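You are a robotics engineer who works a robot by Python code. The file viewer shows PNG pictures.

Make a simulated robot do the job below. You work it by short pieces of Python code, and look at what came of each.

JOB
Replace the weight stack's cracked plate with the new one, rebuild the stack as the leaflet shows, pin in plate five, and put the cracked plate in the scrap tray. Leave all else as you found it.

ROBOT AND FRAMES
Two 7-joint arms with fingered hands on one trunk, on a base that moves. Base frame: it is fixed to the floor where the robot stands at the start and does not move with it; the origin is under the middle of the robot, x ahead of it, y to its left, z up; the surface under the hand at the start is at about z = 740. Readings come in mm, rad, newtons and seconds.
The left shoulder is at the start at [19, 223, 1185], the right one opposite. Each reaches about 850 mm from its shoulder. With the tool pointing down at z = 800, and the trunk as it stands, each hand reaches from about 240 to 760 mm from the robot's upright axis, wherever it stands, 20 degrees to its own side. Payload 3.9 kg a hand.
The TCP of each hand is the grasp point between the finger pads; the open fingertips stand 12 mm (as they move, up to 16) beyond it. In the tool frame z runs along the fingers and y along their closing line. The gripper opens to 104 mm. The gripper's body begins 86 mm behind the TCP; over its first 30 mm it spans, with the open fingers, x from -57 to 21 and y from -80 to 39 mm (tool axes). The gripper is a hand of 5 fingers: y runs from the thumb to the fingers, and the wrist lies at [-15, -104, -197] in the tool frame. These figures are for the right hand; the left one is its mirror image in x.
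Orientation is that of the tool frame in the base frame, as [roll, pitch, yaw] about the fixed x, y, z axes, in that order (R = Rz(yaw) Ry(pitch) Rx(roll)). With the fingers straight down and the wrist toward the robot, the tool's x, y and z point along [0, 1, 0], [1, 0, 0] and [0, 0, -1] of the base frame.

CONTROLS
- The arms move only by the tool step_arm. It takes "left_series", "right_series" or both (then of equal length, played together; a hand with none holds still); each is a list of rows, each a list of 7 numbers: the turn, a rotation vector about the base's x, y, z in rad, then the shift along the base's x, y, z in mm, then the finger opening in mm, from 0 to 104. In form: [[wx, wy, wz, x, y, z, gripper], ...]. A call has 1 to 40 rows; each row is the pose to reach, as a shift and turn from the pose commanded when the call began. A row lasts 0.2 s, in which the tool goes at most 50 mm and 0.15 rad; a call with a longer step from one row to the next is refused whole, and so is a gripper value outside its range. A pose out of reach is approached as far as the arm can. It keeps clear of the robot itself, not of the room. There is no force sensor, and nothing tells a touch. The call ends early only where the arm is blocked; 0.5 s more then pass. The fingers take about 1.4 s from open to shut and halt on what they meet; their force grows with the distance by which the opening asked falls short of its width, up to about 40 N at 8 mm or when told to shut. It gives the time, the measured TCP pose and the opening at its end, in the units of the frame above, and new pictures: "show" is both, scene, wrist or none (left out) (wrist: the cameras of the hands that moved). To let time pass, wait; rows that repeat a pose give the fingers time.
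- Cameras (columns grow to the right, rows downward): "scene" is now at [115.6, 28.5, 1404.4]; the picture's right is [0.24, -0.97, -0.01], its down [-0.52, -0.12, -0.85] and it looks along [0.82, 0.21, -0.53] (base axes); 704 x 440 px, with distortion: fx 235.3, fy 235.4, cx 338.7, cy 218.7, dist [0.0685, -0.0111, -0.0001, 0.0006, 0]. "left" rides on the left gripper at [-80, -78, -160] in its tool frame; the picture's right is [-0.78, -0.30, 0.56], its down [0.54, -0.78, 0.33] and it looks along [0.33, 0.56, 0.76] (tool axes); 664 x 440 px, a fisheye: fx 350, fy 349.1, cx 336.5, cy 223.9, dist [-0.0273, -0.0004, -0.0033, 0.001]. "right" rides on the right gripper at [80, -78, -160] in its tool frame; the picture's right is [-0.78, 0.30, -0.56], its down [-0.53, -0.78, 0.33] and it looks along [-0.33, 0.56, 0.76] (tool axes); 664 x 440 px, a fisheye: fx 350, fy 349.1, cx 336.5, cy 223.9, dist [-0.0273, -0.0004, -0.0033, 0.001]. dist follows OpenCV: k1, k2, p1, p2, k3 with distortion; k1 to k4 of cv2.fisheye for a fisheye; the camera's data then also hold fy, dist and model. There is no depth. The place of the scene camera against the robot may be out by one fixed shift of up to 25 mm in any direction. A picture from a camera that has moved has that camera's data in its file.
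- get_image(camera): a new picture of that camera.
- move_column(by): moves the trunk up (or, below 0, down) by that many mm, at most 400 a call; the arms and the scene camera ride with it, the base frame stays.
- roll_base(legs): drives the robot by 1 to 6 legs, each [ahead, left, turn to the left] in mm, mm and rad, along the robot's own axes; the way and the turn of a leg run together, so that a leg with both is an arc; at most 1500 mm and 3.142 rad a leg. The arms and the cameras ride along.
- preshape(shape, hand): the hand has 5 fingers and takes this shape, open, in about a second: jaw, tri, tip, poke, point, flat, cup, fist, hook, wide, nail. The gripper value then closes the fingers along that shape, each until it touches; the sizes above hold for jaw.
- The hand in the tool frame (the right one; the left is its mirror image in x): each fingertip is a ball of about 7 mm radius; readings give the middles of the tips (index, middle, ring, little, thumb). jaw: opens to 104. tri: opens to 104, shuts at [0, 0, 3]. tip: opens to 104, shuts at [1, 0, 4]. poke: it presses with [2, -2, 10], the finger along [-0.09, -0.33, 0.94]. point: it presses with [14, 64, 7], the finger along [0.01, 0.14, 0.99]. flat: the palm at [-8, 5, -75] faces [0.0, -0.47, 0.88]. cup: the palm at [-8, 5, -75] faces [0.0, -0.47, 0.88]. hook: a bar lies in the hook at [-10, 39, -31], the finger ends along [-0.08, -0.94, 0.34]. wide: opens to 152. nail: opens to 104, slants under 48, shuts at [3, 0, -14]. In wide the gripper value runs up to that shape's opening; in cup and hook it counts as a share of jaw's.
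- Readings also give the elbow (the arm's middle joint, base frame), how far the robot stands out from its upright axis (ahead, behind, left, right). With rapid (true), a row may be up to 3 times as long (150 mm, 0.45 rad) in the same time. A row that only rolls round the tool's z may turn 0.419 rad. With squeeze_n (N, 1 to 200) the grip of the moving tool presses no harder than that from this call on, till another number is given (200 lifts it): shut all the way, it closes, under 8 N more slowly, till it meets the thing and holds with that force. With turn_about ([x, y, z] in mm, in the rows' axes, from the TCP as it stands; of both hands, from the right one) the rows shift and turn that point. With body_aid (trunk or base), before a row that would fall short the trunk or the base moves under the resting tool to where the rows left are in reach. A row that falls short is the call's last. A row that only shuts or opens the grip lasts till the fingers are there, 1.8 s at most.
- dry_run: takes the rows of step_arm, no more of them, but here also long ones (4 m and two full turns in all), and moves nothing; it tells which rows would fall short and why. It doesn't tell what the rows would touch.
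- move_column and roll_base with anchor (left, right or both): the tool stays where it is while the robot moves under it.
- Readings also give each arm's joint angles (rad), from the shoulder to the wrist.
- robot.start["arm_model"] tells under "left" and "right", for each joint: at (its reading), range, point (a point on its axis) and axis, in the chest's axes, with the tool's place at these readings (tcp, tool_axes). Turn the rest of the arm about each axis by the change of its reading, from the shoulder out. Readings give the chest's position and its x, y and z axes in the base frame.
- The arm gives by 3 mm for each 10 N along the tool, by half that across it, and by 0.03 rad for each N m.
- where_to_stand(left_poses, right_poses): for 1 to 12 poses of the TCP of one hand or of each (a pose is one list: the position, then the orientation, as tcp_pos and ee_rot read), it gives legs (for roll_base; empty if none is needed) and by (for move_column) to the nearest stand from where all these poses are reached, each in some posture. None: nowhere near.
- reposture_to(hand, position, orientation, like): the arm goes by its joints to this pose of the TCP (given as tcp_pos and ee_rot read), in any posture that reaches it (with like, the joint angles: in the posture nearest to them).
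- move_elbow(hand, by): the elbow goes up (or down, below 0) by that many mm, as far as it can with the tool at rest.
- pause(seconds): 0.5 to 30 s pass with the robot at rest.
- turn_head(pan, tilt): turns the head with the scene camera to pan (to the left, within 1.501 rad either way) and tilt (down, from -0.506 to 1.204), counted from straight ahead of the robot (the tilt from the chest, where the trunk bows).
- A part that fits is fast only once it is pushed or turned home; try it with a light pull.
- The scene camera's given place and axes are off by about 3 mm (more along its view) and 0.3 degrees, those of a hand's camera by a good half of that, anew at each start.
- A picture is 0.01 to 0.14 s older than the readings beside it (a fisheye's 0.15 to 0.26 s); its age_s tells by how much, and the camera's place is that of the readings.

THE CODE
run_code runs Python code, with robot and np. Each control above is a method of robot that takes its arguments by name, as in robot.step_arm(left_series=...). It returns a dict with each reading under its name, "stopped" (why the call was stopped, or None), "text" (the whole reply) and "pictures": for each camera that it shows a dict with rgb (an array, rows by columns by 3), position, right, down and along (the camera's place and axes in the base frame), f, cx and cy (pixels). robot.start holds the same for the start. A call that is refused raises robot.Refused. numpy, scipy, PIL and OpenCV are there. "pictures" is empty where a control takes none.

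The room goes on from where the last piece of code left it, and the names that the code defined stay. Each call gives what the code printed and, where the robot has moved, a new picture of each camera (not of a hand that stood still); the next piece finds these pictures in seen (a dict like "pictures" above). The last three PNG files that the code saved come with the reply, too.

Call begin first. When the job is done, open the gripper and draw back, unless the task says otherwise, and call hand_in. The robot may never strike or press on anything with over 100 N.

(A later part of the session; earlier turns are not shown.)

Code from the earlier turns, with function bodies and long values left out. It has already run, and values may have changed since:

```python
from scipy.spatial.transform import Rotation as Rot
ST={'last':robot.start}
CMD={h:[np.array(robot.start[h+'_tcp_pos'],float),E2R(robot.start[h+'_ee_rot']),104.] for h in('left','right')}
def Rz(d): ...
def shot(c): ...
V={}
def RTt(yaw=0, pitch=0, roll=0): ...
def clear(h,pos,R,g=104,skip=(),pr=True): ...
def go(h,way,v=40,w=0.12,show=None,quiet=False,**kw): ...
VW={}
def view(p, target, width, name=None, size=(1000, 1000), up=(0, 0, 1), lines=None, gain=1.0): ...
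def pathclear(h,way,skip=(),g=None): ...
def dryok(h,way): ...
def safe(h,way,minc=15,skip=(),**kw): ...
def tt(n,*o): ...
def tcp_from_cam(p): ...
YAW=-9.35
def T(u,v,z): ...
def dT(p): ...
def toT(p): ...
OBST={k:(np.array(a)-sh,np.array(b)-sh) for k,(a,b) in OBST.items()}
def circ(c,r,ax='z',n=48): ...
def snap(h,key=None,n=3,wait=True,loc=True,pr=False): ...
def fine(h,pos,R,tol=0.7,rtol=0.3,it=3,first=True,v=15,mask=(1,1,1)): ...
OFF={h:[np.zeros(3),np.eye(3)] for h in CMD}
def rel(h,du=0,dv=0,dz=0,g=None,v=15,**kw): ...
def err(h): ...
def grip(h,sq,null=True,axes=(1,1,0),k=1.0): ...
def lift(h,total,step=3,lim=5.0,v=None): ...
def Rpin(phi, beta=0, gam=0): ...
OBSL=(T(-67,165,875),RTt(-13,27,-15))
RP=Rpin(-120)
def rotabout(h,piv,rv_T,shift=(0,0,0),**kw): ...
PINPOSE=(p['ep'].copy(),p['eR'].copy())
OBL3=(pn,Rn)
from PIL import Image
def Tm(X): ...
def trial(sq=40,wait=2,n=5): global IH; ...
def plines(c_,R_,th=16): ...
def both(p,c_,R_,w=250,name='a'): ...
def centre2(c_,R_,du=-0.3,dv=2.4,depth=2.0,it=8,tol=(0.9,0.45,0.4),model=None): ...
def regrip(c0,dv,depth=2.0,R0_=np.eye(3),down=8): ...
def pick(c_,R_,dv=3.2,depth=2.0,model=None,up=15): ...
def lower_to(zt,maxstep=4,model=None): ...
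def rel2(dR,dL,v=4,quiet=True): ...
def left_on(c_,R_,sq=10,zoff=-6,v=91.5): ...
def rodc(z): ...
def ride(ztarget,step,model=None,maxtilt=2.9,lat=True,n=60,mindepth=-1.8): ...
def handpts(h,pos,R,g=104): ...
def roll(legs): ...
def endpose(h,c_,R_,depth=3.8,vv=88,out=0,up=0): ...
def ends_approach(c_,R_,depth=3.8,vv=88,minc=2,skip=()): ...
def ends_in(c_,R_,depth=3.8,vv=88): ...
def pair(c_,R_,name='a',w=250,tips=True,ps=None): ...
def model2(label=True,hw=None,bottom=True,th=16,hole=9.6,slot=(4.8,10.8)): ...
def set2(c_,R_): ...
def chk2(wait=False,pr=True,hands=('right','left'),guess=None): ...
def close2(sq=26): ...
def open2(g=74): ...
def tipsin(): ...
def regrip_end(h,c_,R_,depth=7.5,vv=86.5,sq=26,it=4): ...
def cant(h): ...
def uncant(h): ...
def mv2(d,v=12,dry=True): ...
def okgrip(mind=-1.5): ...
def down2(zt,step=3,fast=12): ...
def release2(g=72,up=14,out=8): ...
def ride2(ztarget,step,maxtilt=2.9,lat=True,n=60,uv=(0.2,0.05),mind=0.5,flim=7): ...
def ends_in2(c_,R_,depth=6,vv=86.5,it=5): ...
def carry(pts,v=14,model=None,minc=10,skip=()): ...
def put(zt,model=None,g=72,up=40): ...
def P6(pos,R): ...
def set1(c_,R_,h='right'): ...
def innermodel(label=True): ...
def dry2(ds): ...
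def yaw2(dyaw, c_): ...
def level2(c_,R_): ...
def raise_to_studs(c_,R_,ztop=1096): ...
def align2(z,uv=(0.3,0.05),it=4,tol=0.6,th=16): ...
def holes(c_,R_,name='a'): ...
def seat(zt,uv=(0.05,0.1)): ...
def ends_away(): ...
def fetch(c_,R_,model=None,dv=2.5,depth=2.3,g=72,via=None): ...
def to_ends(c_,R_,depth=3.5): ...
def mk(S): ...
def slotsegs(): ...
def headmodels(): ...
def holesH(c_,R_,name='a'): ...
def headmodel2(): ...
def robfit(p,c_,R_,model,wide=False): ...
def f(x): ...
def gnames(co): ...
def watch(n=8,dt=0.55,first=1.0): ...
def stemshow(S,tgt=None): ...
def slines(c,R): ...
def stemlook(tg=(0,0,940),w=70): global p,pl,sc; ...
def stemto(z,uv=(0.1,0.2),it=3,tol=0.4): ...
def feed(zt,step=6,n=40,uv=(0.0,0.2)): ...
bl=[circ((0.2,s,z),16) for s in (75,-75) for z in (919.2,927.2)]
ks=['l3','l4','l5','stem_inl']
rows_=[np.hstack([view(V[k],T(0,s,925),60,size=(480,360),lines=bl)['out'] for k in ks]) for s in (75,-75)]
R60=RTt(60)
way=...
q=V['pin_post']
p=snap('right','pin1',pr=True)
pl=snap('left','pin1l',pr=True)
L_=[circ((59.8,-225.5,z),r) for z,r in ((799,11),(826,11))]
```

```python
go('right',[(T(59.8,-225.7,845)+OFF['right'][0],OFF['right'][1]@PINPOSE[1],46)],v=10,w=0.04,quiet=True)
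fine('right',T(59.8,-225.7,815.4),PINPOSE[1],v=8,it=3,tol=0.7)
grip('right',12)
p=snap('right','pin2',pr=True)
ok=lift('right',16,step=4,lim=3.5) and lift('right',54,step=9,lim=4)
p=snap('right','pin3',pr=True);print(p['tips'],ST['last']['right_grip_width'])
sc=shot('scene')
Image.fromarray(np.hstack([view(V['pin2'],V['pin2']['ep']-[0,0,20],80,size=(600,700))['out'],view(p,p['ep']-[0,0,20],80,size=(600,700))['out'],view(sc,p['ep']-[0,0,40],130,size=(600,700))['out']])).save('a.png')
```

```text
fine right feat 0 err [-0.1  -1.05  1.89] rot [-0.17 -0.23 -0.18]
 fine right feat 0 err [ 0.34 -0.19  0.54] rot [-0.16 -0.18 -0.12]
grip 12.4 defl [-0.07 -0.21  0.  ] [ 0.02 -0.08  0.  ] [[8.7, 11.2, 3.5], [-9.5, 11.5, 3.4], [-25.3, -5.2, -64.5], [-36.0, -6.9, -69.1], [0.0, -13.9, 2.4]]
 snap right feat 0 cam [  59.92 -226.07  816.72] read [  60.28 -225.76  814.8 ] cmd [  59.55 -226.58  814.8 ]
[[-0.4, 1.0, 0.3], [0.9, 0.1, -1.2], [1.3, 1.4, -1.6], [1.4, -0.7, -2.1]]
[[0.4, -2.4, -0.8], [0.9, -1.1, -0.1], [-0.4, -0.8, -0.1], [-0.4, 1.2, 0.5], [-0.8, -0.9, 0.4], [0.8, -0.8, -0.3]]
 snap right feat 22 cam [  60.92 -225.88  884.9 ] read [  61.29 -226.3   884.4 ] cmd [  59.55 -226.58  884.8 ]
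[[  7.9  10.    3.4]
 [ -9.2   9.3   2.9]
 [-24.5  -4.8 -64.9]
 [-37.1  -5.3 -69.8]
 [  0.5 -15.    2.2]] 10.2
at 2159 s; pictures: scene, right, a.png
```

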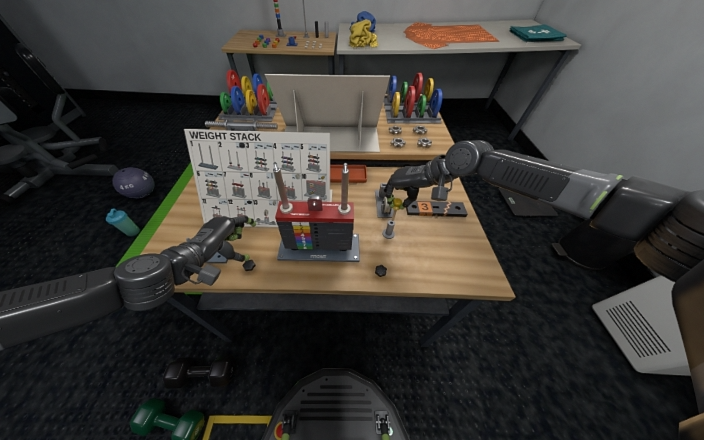

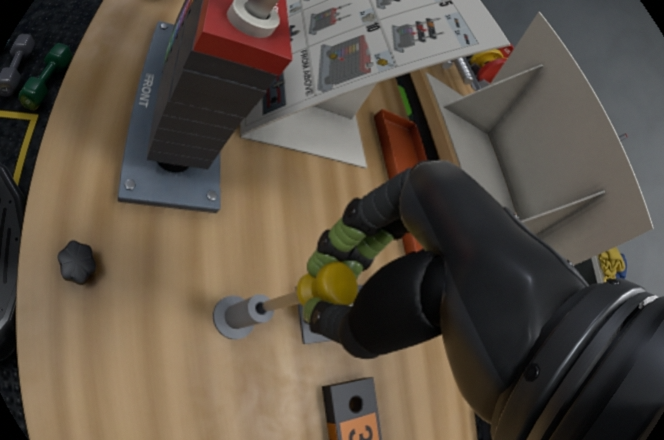

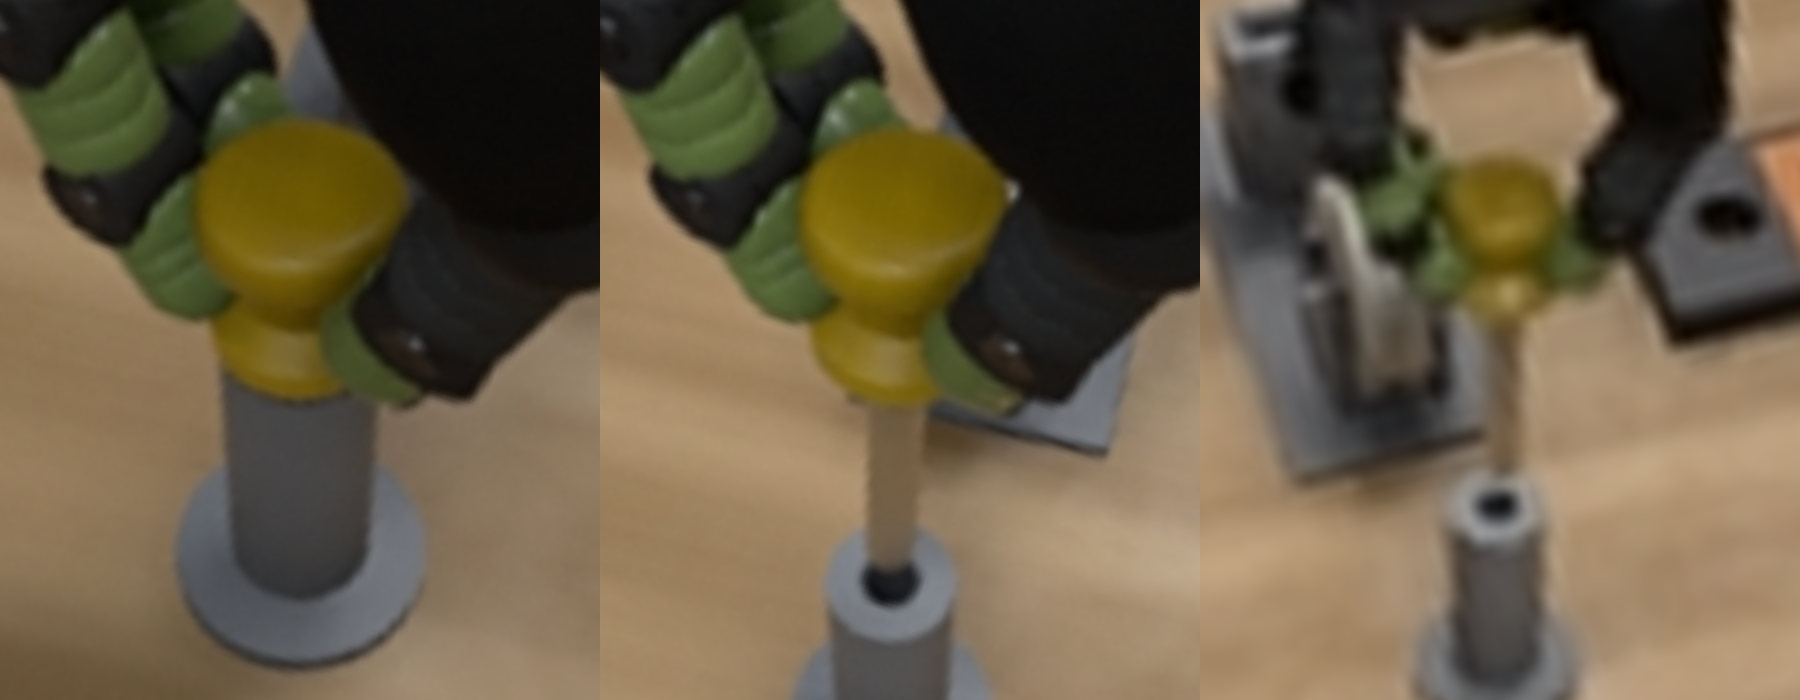

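```python
PIH=p['eR'].T@np.array([0,0,-1.]);print('pin dir in tool',PIH)
OBST['post']=(np.array([42,-243,740]),np.array([76,-209,800]))
way=[(T(-60,-205,892),R60),(T(-115,-140,870),R60),(T(-135,-60,850),RP),(T(-130,0,828),RP)]
safe('right',way,v=20,w=0.08)
OFF['right']=[np.zeros(3),np.eye(3)]
p=snap('right','pin4',pr=True);pl=snap('left','pin4l',pr=True);print(p['tips'],ST['last']['right_grip_width'])
a=view(p,T(-80,0,828),150,size=(950,700));b=view(pl,T(-80,0,828),150,size=(950,700));VW['va']=a;VW['vb']=b
print(toT(p['position']),toT(pl['position']))
Image.fromarray(np.hstack([a['out'],b['out']])).save('a.png')
```

```text
pin dir in tool [ 0.04 -0.05  1.  ]
min clear 37 at [-115.87 -136.52  869.13]
clear {'plates': (37, 8), 'rodR': (55, 10)}
every row is in reach
right t 2167.8 T [-128.94    1.42  828.3 ] err [1.06 1.42 0.3 ] rot [ 0.16  0.15 -0.09] g 10.7 q [ 0.99  0.25 -2.1   1.91 -0.58 -1.33 -0.15]
 snap right feat 0 cam [-128.38    0.73  828.99] read [-128.84    1.43  828.3 ] cmd [-130.    0.  828.]
 snap left feat 79 cam [-66.96 167.3  874.79] read [-68.34 167.06 874.2 ] cmd [-67. 165. 875.]
[[  8.2  10.5   3.4]
 [ -9.   11.1   2.7]
 [-24.5  -4.8 -64.9]
 [-37.1  -5.3 -69.8]
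 [ -0.4 -13.9   2.8]] 10.1
[-288.91 -106.29  799.46] [-217.35  151.18  998.5 ]
at 2169 s; pictures: scene, right, a.png
```

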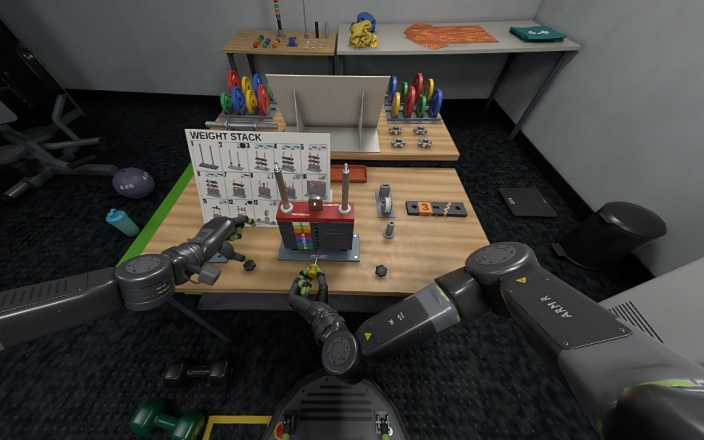

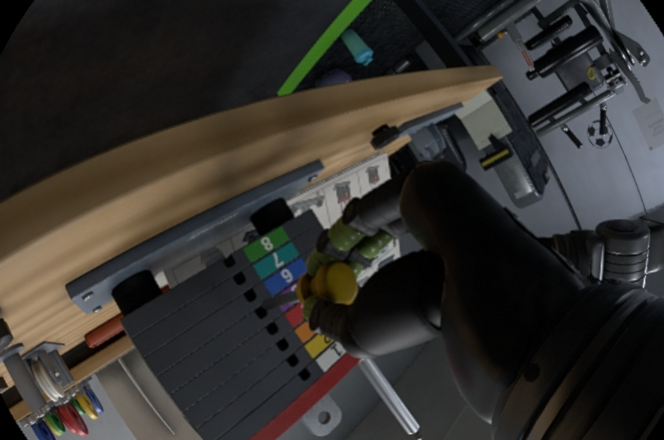

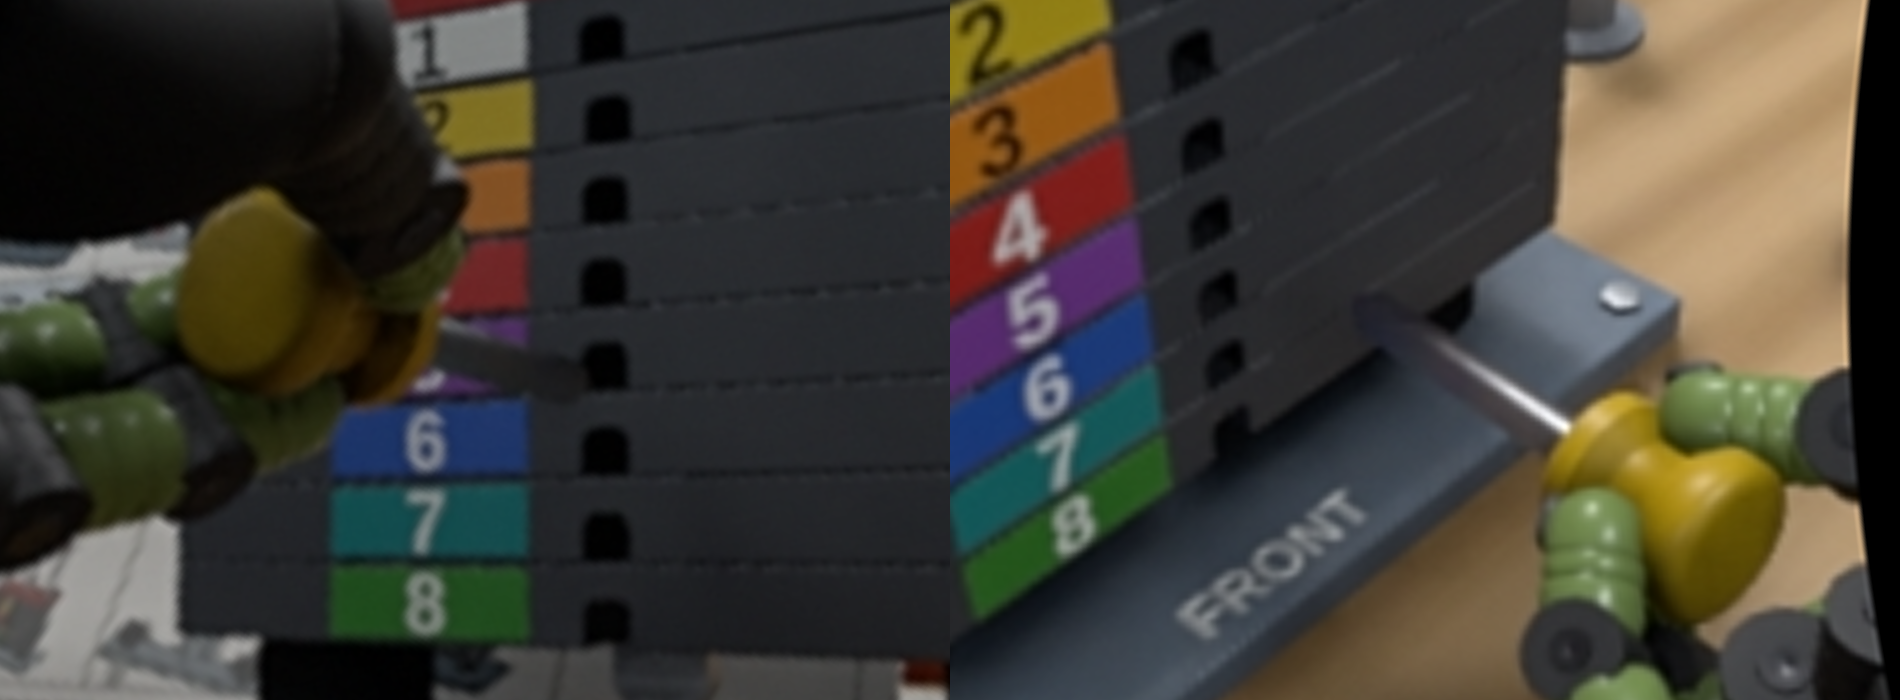

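```python
va,vb=VW['va'],VW['vb']
tip_=tt('tip',(va,588,383),(vb,407,301));kn_=tt('knob',(va,245,285),(vb,778,545))
tt('groove5',(va,605,365),(vb,260,220));tt('groove8',(va,605,620),(vb,281,432))
d_=(tip_-kn_);print(np.linalg.norm(d_),d_/np.linalg.norm(d_))
def pinl(tip,d,L=54,r=4):
    out=[];d=np.array(d)/np.linalg.norm(d);e1=np.cross(d,[0,0,1]);e1/=np.linalg.norm(e1);e2=np.cross(d,e1);t=np.linspace(0,2*np.pi,25)[:,None]
    for s_,rr in ((0,1.5),(5,4),(25,4),(L,4),(L+0.5,11),(L+28,12)): out.append(list(Tm(tip-d*s_+rr*(np.cos(t)*e1+np.sin(t)*e2))))
    return out
gro=[[T(-28.7,a_,z+b_) for a_,b_ in ((4.5,0),(4.5,9.5),(-4.5,9.5),(-4.5,0),(4.5,0))] for z in (775.2,791.2,807.2,823.2,839.2,855.2)]
a=view(p,T(-70,0,828),120,size=(950,700),lines=pinl(tip_,d_)+gro,gain=1.5);b=view(pl,T(-80,0,828),130,size=(950,700),lines=pinl(tip_,d_)+gro,gain=1.3)
Image.fromarray(np.hstack([a['out'],b['out']])).save('a.png')
```

```text
tip [-57.37  -8.52 823.05] [10.5, 10.4]
knob [-139.29    2.6   829.08] [8.5, 7.6]
groove5 [-29.43  -0.85 829.76] [5.9, 6.4]
groove8 [-30.5   -0.11 782.15] [10.1, 9.7]
82.8939644482477 [ 0.99 -0.13 -0.07]
at 2169 s; pictures: a.png
```

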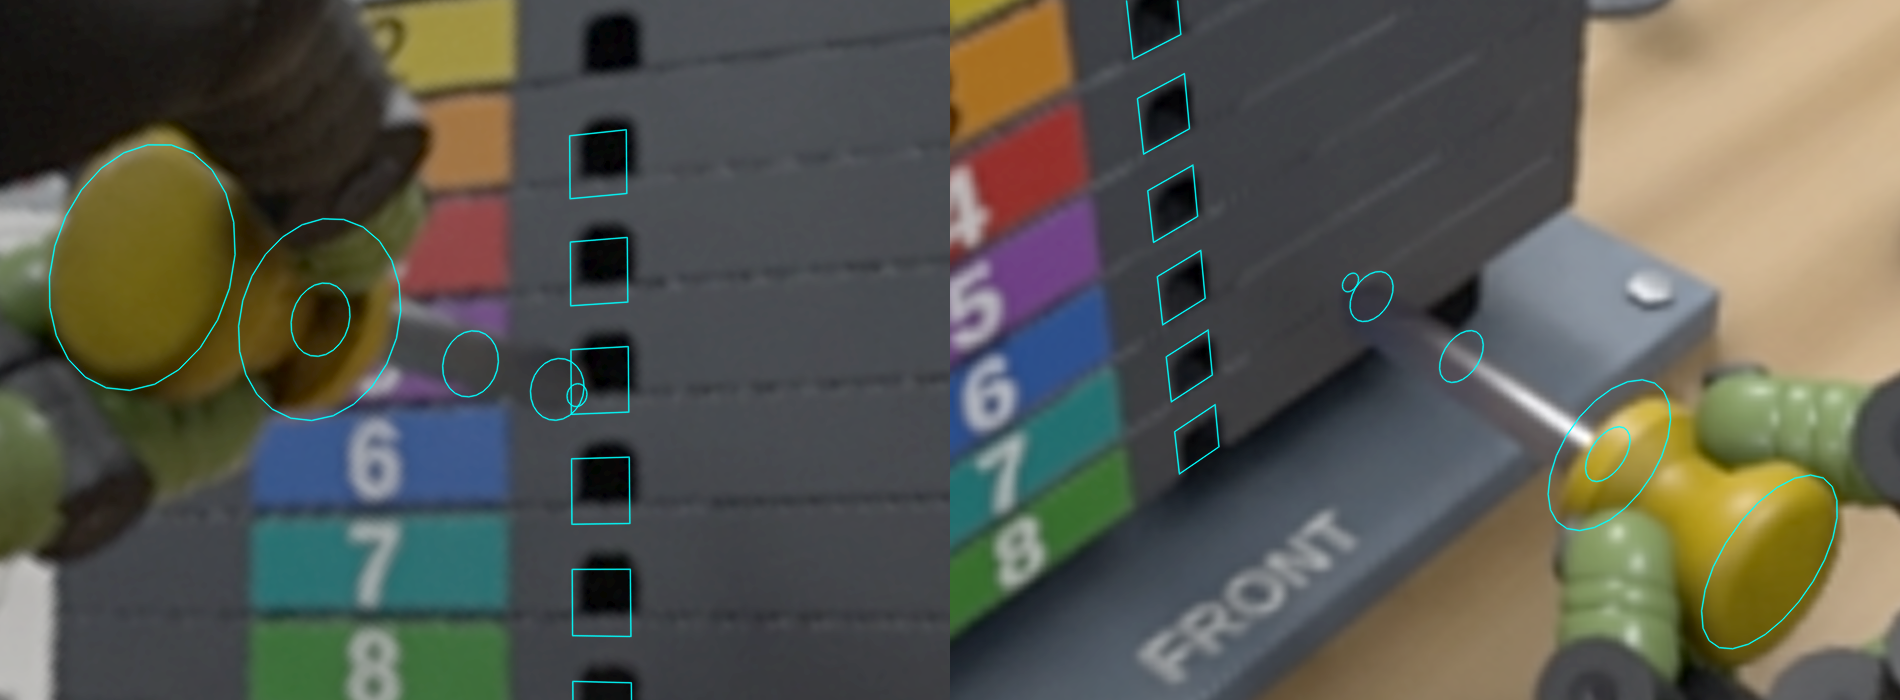

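```python
def shifted(q,d):
    q=dict(q);q['position']=q['position']+Rz(YAW)@np.array(d,float);return q
RSH=np.array([0,1.1,-2.5])
va2=shifted(va,RSH)
tt('groove5',(va2,605,365),(vb,260,220))
tip_=tt('tip',(va2,588,383),(vb,405,306));kn_=tt('knob',(va2,245,285),(vb,778,545))
d_=(tip_-kn_);print(np.linalg.norm(d_),d_/np.linalg.norm(d_))
p2=shifted(p,RSH)
a=view(p2,T(-70,0,828),120,size=(950,700),lines=pinl(tip_,d_)+gro,gain=1.5);b=view(pl,T(-80,0,828),130,size=(950,700),lines=pinl(tip_,d_)+gro,gain=1.3)
Image.fromarray(np.hstack([a['out'],b['out']])).save('a.png')
```

```text
groove5 [-29.05  -0.5  828.25] [1.0, 1.1]
tip [-57.1   -7.9  821.18] [5.6, 5.5]
knob [-139.29    2.64  827.36] [1.4, 1.3]
83.09716448391382 [ 0.99 -0.13 -0.07]
at 2169 s; pictures: a.png
```

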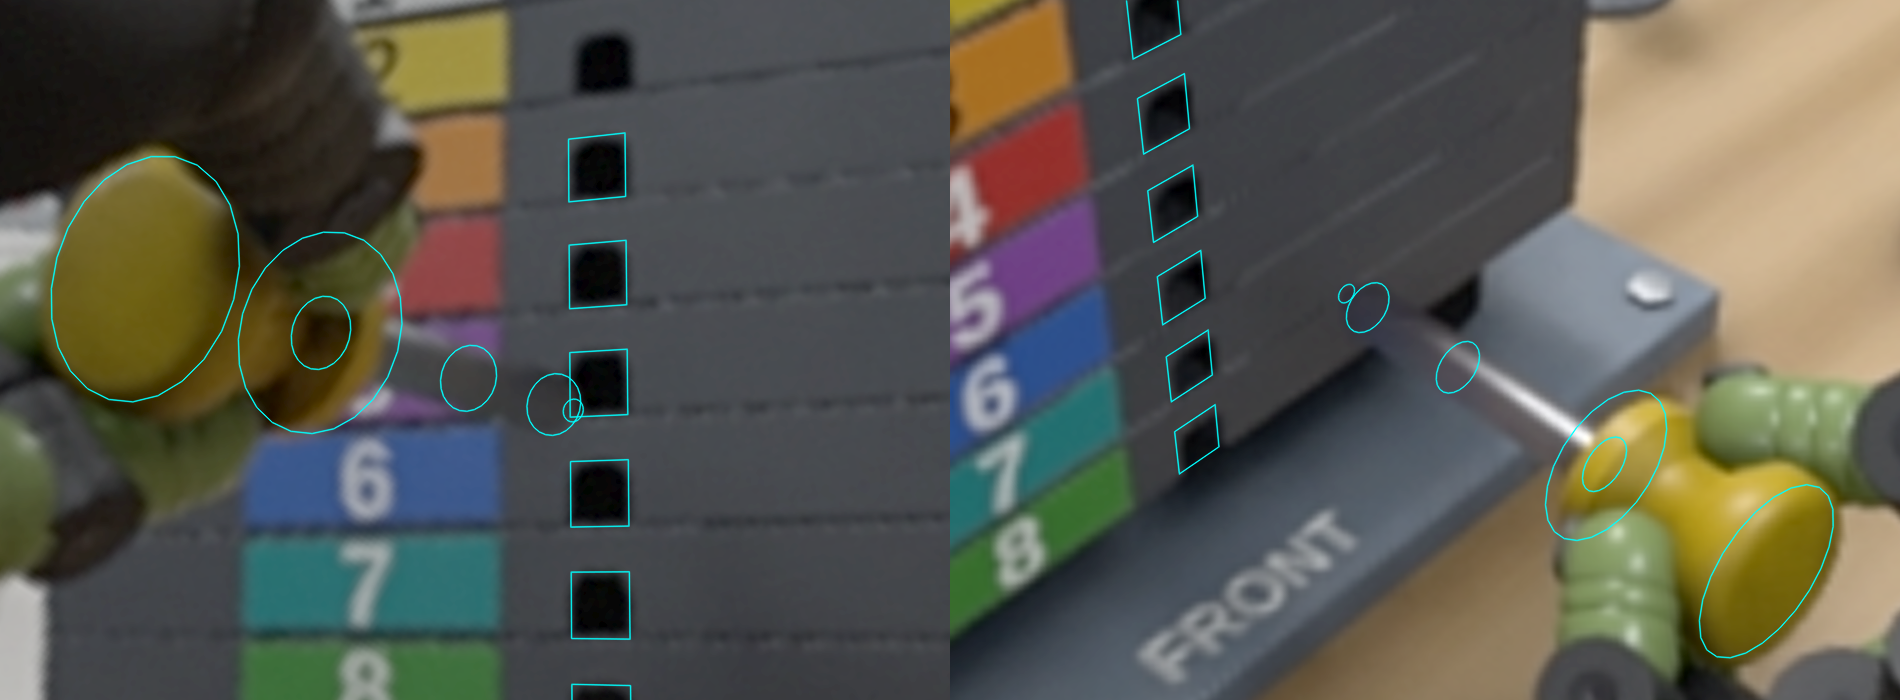

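```python
dn=d_/np.linalg.norm(d_);ax=np.cross(dn,[1,0,0]);rv=np.degrees(ax/np.linalg.norm(ax)*np.arcsin(np.linalg.norm(ax)));print(rv)
Rr=Rot.from_rotvec(np.radians(rv)).as_matrix()
tp,tR=tcp_from_cam(p2);TIPH=tR.T@(T(*tip_)-tp);DIRH=tR.T@(Rz(YAW)@dn);print(TIPH,DIRH)
RP2=Rz(YAW)@Rr@Rz(-YAW)@CMD['right'][1]
clear('right',T(-48,0,828),RP2,g=30,skip=('plates',))
rotabout('right',toT(tp),rv,v=5,w=0.03,quiet=True)
def pinlook(sh=None,w=60,u0=-45):
    global p,pl,p2
    p=snap('right','pin5');pl=snap('left','pin5l',wait=False);p2=shifted(p,RSH if sh is None else sh)
    tp,tR=tcp_from_cam(p2);tip=toT(tp+tR@TIPH);d=dT(tR@DIRH);print('tip',tip,'dir',d,'e',err('right')[0],p['tips'][[0,1,4]].tolist(),'nf',p['nf'],pl['nf'])
    a=view(p2,T(u0,0,828),w,size=(950,700),lines=pinl(tip,d)+gro,gain=1.8);b=view(pl,T(u0,0,828),w,size=(950,700),lines=pinl(tip,d)+gro,gain=1.6)
    a0=view(p2,T(u0,0,828),w,size=(950,700),gain=1.8);b0=view(pl,T(u0,0,828),w,size=(950,700),gain=1.6);VW['va']=a;VW['vb']=b
    Image.fromarray(np.vstack([np.hstack([a['out'],b['out']]),np.hstack([a0['out'],b0['out']])[100:600]])).save('a.png');return tip,d
q=shifted(snap('right',n=1),RSH);tp,tR=tcp_from_cam(q);tip=toT(tp+tR@TIPH);print(tip)
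rel('right',*(np.array([-37,0,827.9])-tip),v=5,quiet=True)
tip,d=pinlook(w=90,u0=-55)
```

```text
[ 0.   -4.27  7.3 ]
[ 9.07 -5.87 71.31] [ 0.12 -0.07  0.99]
clear {'table': (40, 14), 'base': (50, 7), 'rodL': (50, 1), 'rodR': (51, 4)}
[-55.37  -1.74 827.91]
tip [-37.91   0.41 826.54] dir [1. 0. 0.] e [ 1.53 -0.25 -0.88] [[8.2, 10.5, 3.4], [-9.0, 11.1, 2.7], [-0.4, -13.9, 2.8]] nf 0 79
at 2172 s; pictures: scene, right, a.png
```

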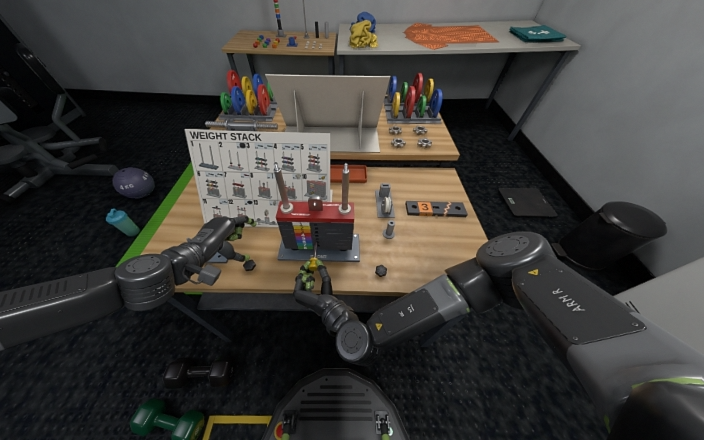

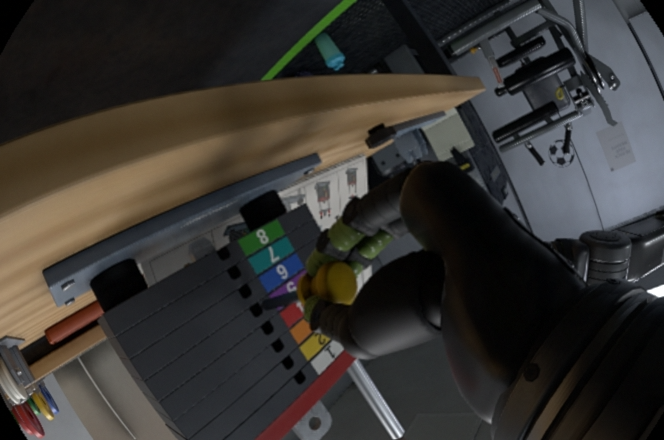

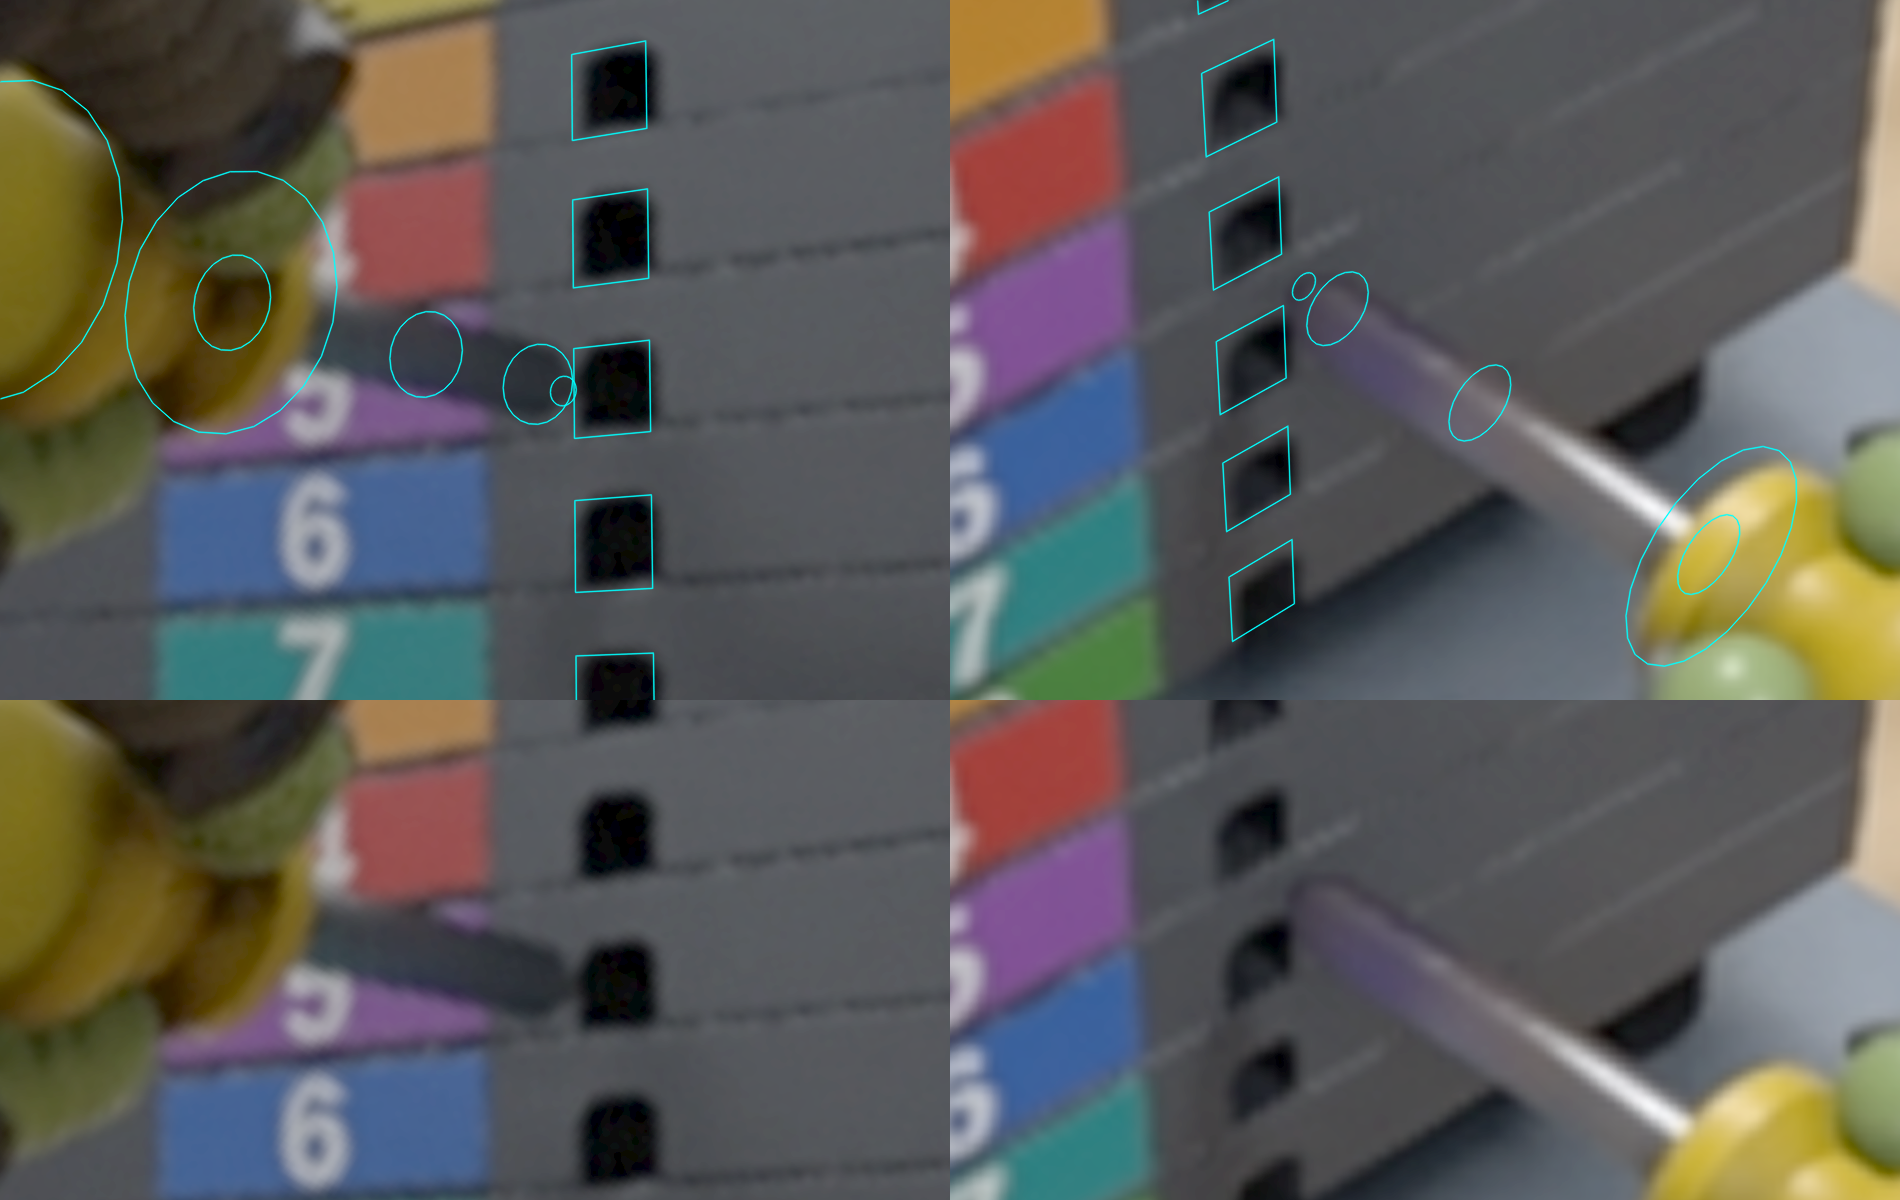

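```python
RSH=np.array([0,1.6,-3.0])
tp,tR=tcp_from_cam(shifted(p,RSH));TIPH=tR.T@(T(-37.9,1.7,826.4)-tp)
def pinto(u,it=3,tol=0.5,vz=(0.0,827.8)):
    for i in range(it):
        q=shifted(snap('right',n=1),RSH);tp,tR=tcp_from_cam(q);tip=toT(tp+tR@TIPH);e=np.array([u,*vz])-tip;print(' tip',tip)
        if np.abs(e[1:]).max()<tol and abs(e[0])<1.2: break
        rel('right',*(0.85*e),v=2,quiet=True)
pinto(-32)
tip,d=pinlook(w=70,u0=-45)
```

```text
tip [-37.89   1.7  826.4 ]
 tip [-32.49   1.49 827.99]
 tip [-32.87  -0.17 828.26]
tip [-32.85  -0.2  828.23] dir [ 1.   -0.    0.01] e [-0.02  0.46 -0.4 ] [[8.2, 10.5, 3.4], [-8.3, 11.8, 3.6], [-0.4, -13.9, 2.8]] nf 0 79
at 2176 s; pictures: scene, right, a.png
```

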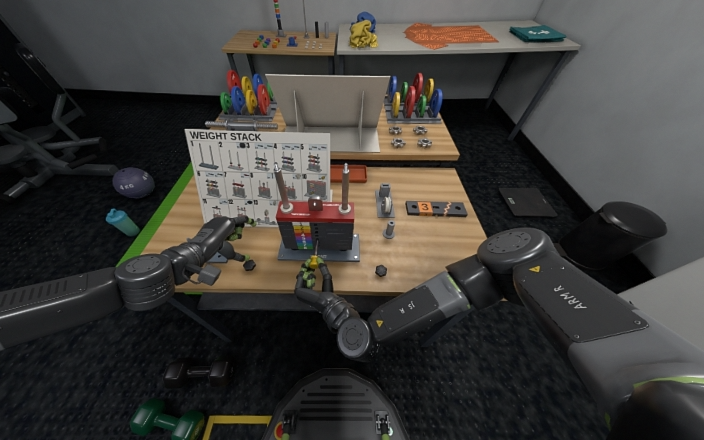

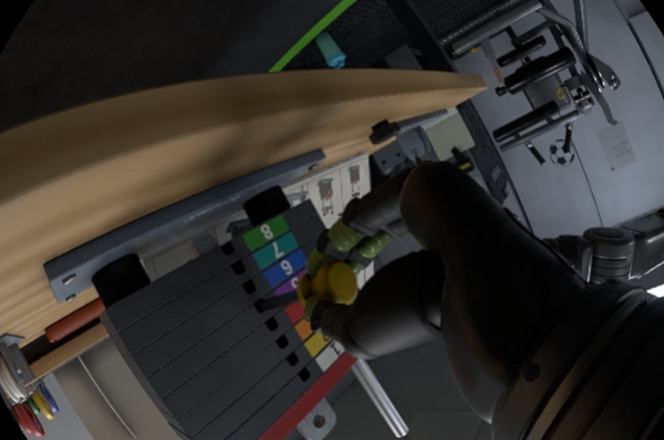

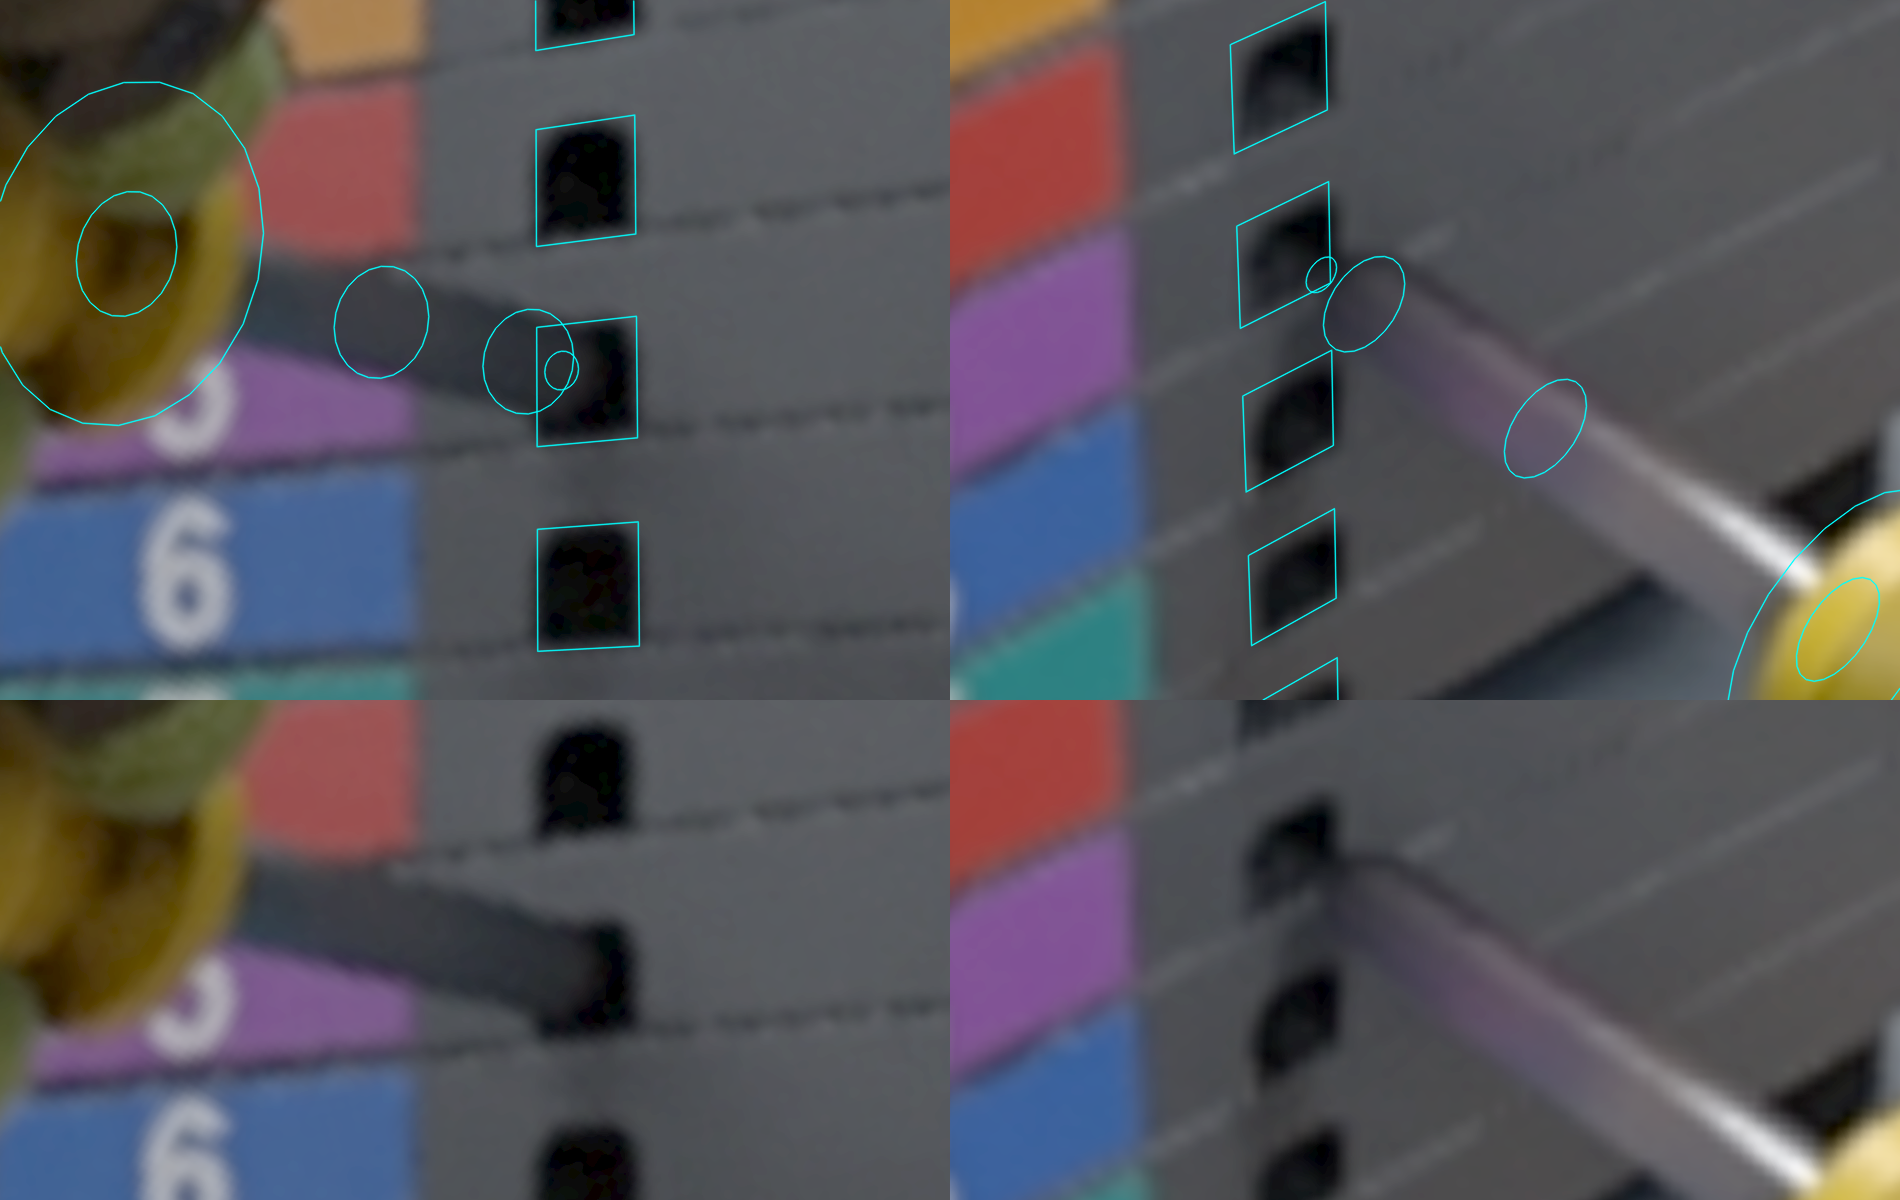

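```python
ST['e0right']=err('right')
def pinfeed(ut,step=4,n=20,vz=(0.0,827.8),lim=3.0):
    for i in range(n):
        q=shifted(snap('right',n=1,wait=False,loc=False),RSH);tp,tR=tcp_from_cam(q);tip=toT(tp+tR@TIPH);e=err('right')[0]
        print(tip.round(1),'e',e.round(1),q['tips'][[0,1,4]].tolist())
        if e[0]<-lim: print('BLOCK');return False
        if ut-tip[0]<0.8: return True
        d=np.array(vz)-tip[1:];d=np.where(np.abs(d)>0.5,np.clip(0.7*d,-1,1),0)
        rel('right',min(step,ut-tip[0]),d[0],d[1],v=2,quiet=True)
pinfeed(-12)
tip,d=pinlook(w=70,u0=-45)
```

```text
[-32.8  -0.2 828.2] e [-0.   0.5 -0.4] [[8.2, 10.5, 3.4], [-8.3, 11.8, 3.6], [-0.4, -13.9, 2.8]]
[-29.3   0.4 827.9] e [0.5 0.9 0.3] [[8.2, 10.5, 3.4], [-8.4, 11.0, 3.3], [-0.6, -13.8, 2.5]]
[-25.5   0.6 828.4] e [ 0.3 -0.5 -0. ] [[8.8, 8.4, 4.4], [-8.4, 11.0, 3.3], [-0.6, -13.8, 2.5]]
[-20.8   1.1 826.3] e [ 1.9  0.5 -1.7] [[8.8, 8.4, 4.4], [-8.4, 11.0, 3.3], [-0.6, -13.8, 2.5]]
[-17.1  -1.  829.5] e [-0.5  0.8  0.2] [[9.5, 9.9, 4.0], [-9.4, 10.9, 3.4], [-0.1, -13.6, 2.8]]
[-12.7  -0.3 827.1] e [1.3 0.2 0. ] [[7.7, 9.4, 3.4], [-7.9, 10.5, 3.9], [0.6, -14.3, 3.1]]
tip [-12.47  -0.17 827.26] dir [1. 0. 0.] e [1.48 0.25 0.13] [[7.7, 9.4, 3.4], [-7.9, 10.5, 3.9], [0.6, -14.3, 3.1]] nf 0 79
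at 2181 s; pictures: scene, right, a.png
```

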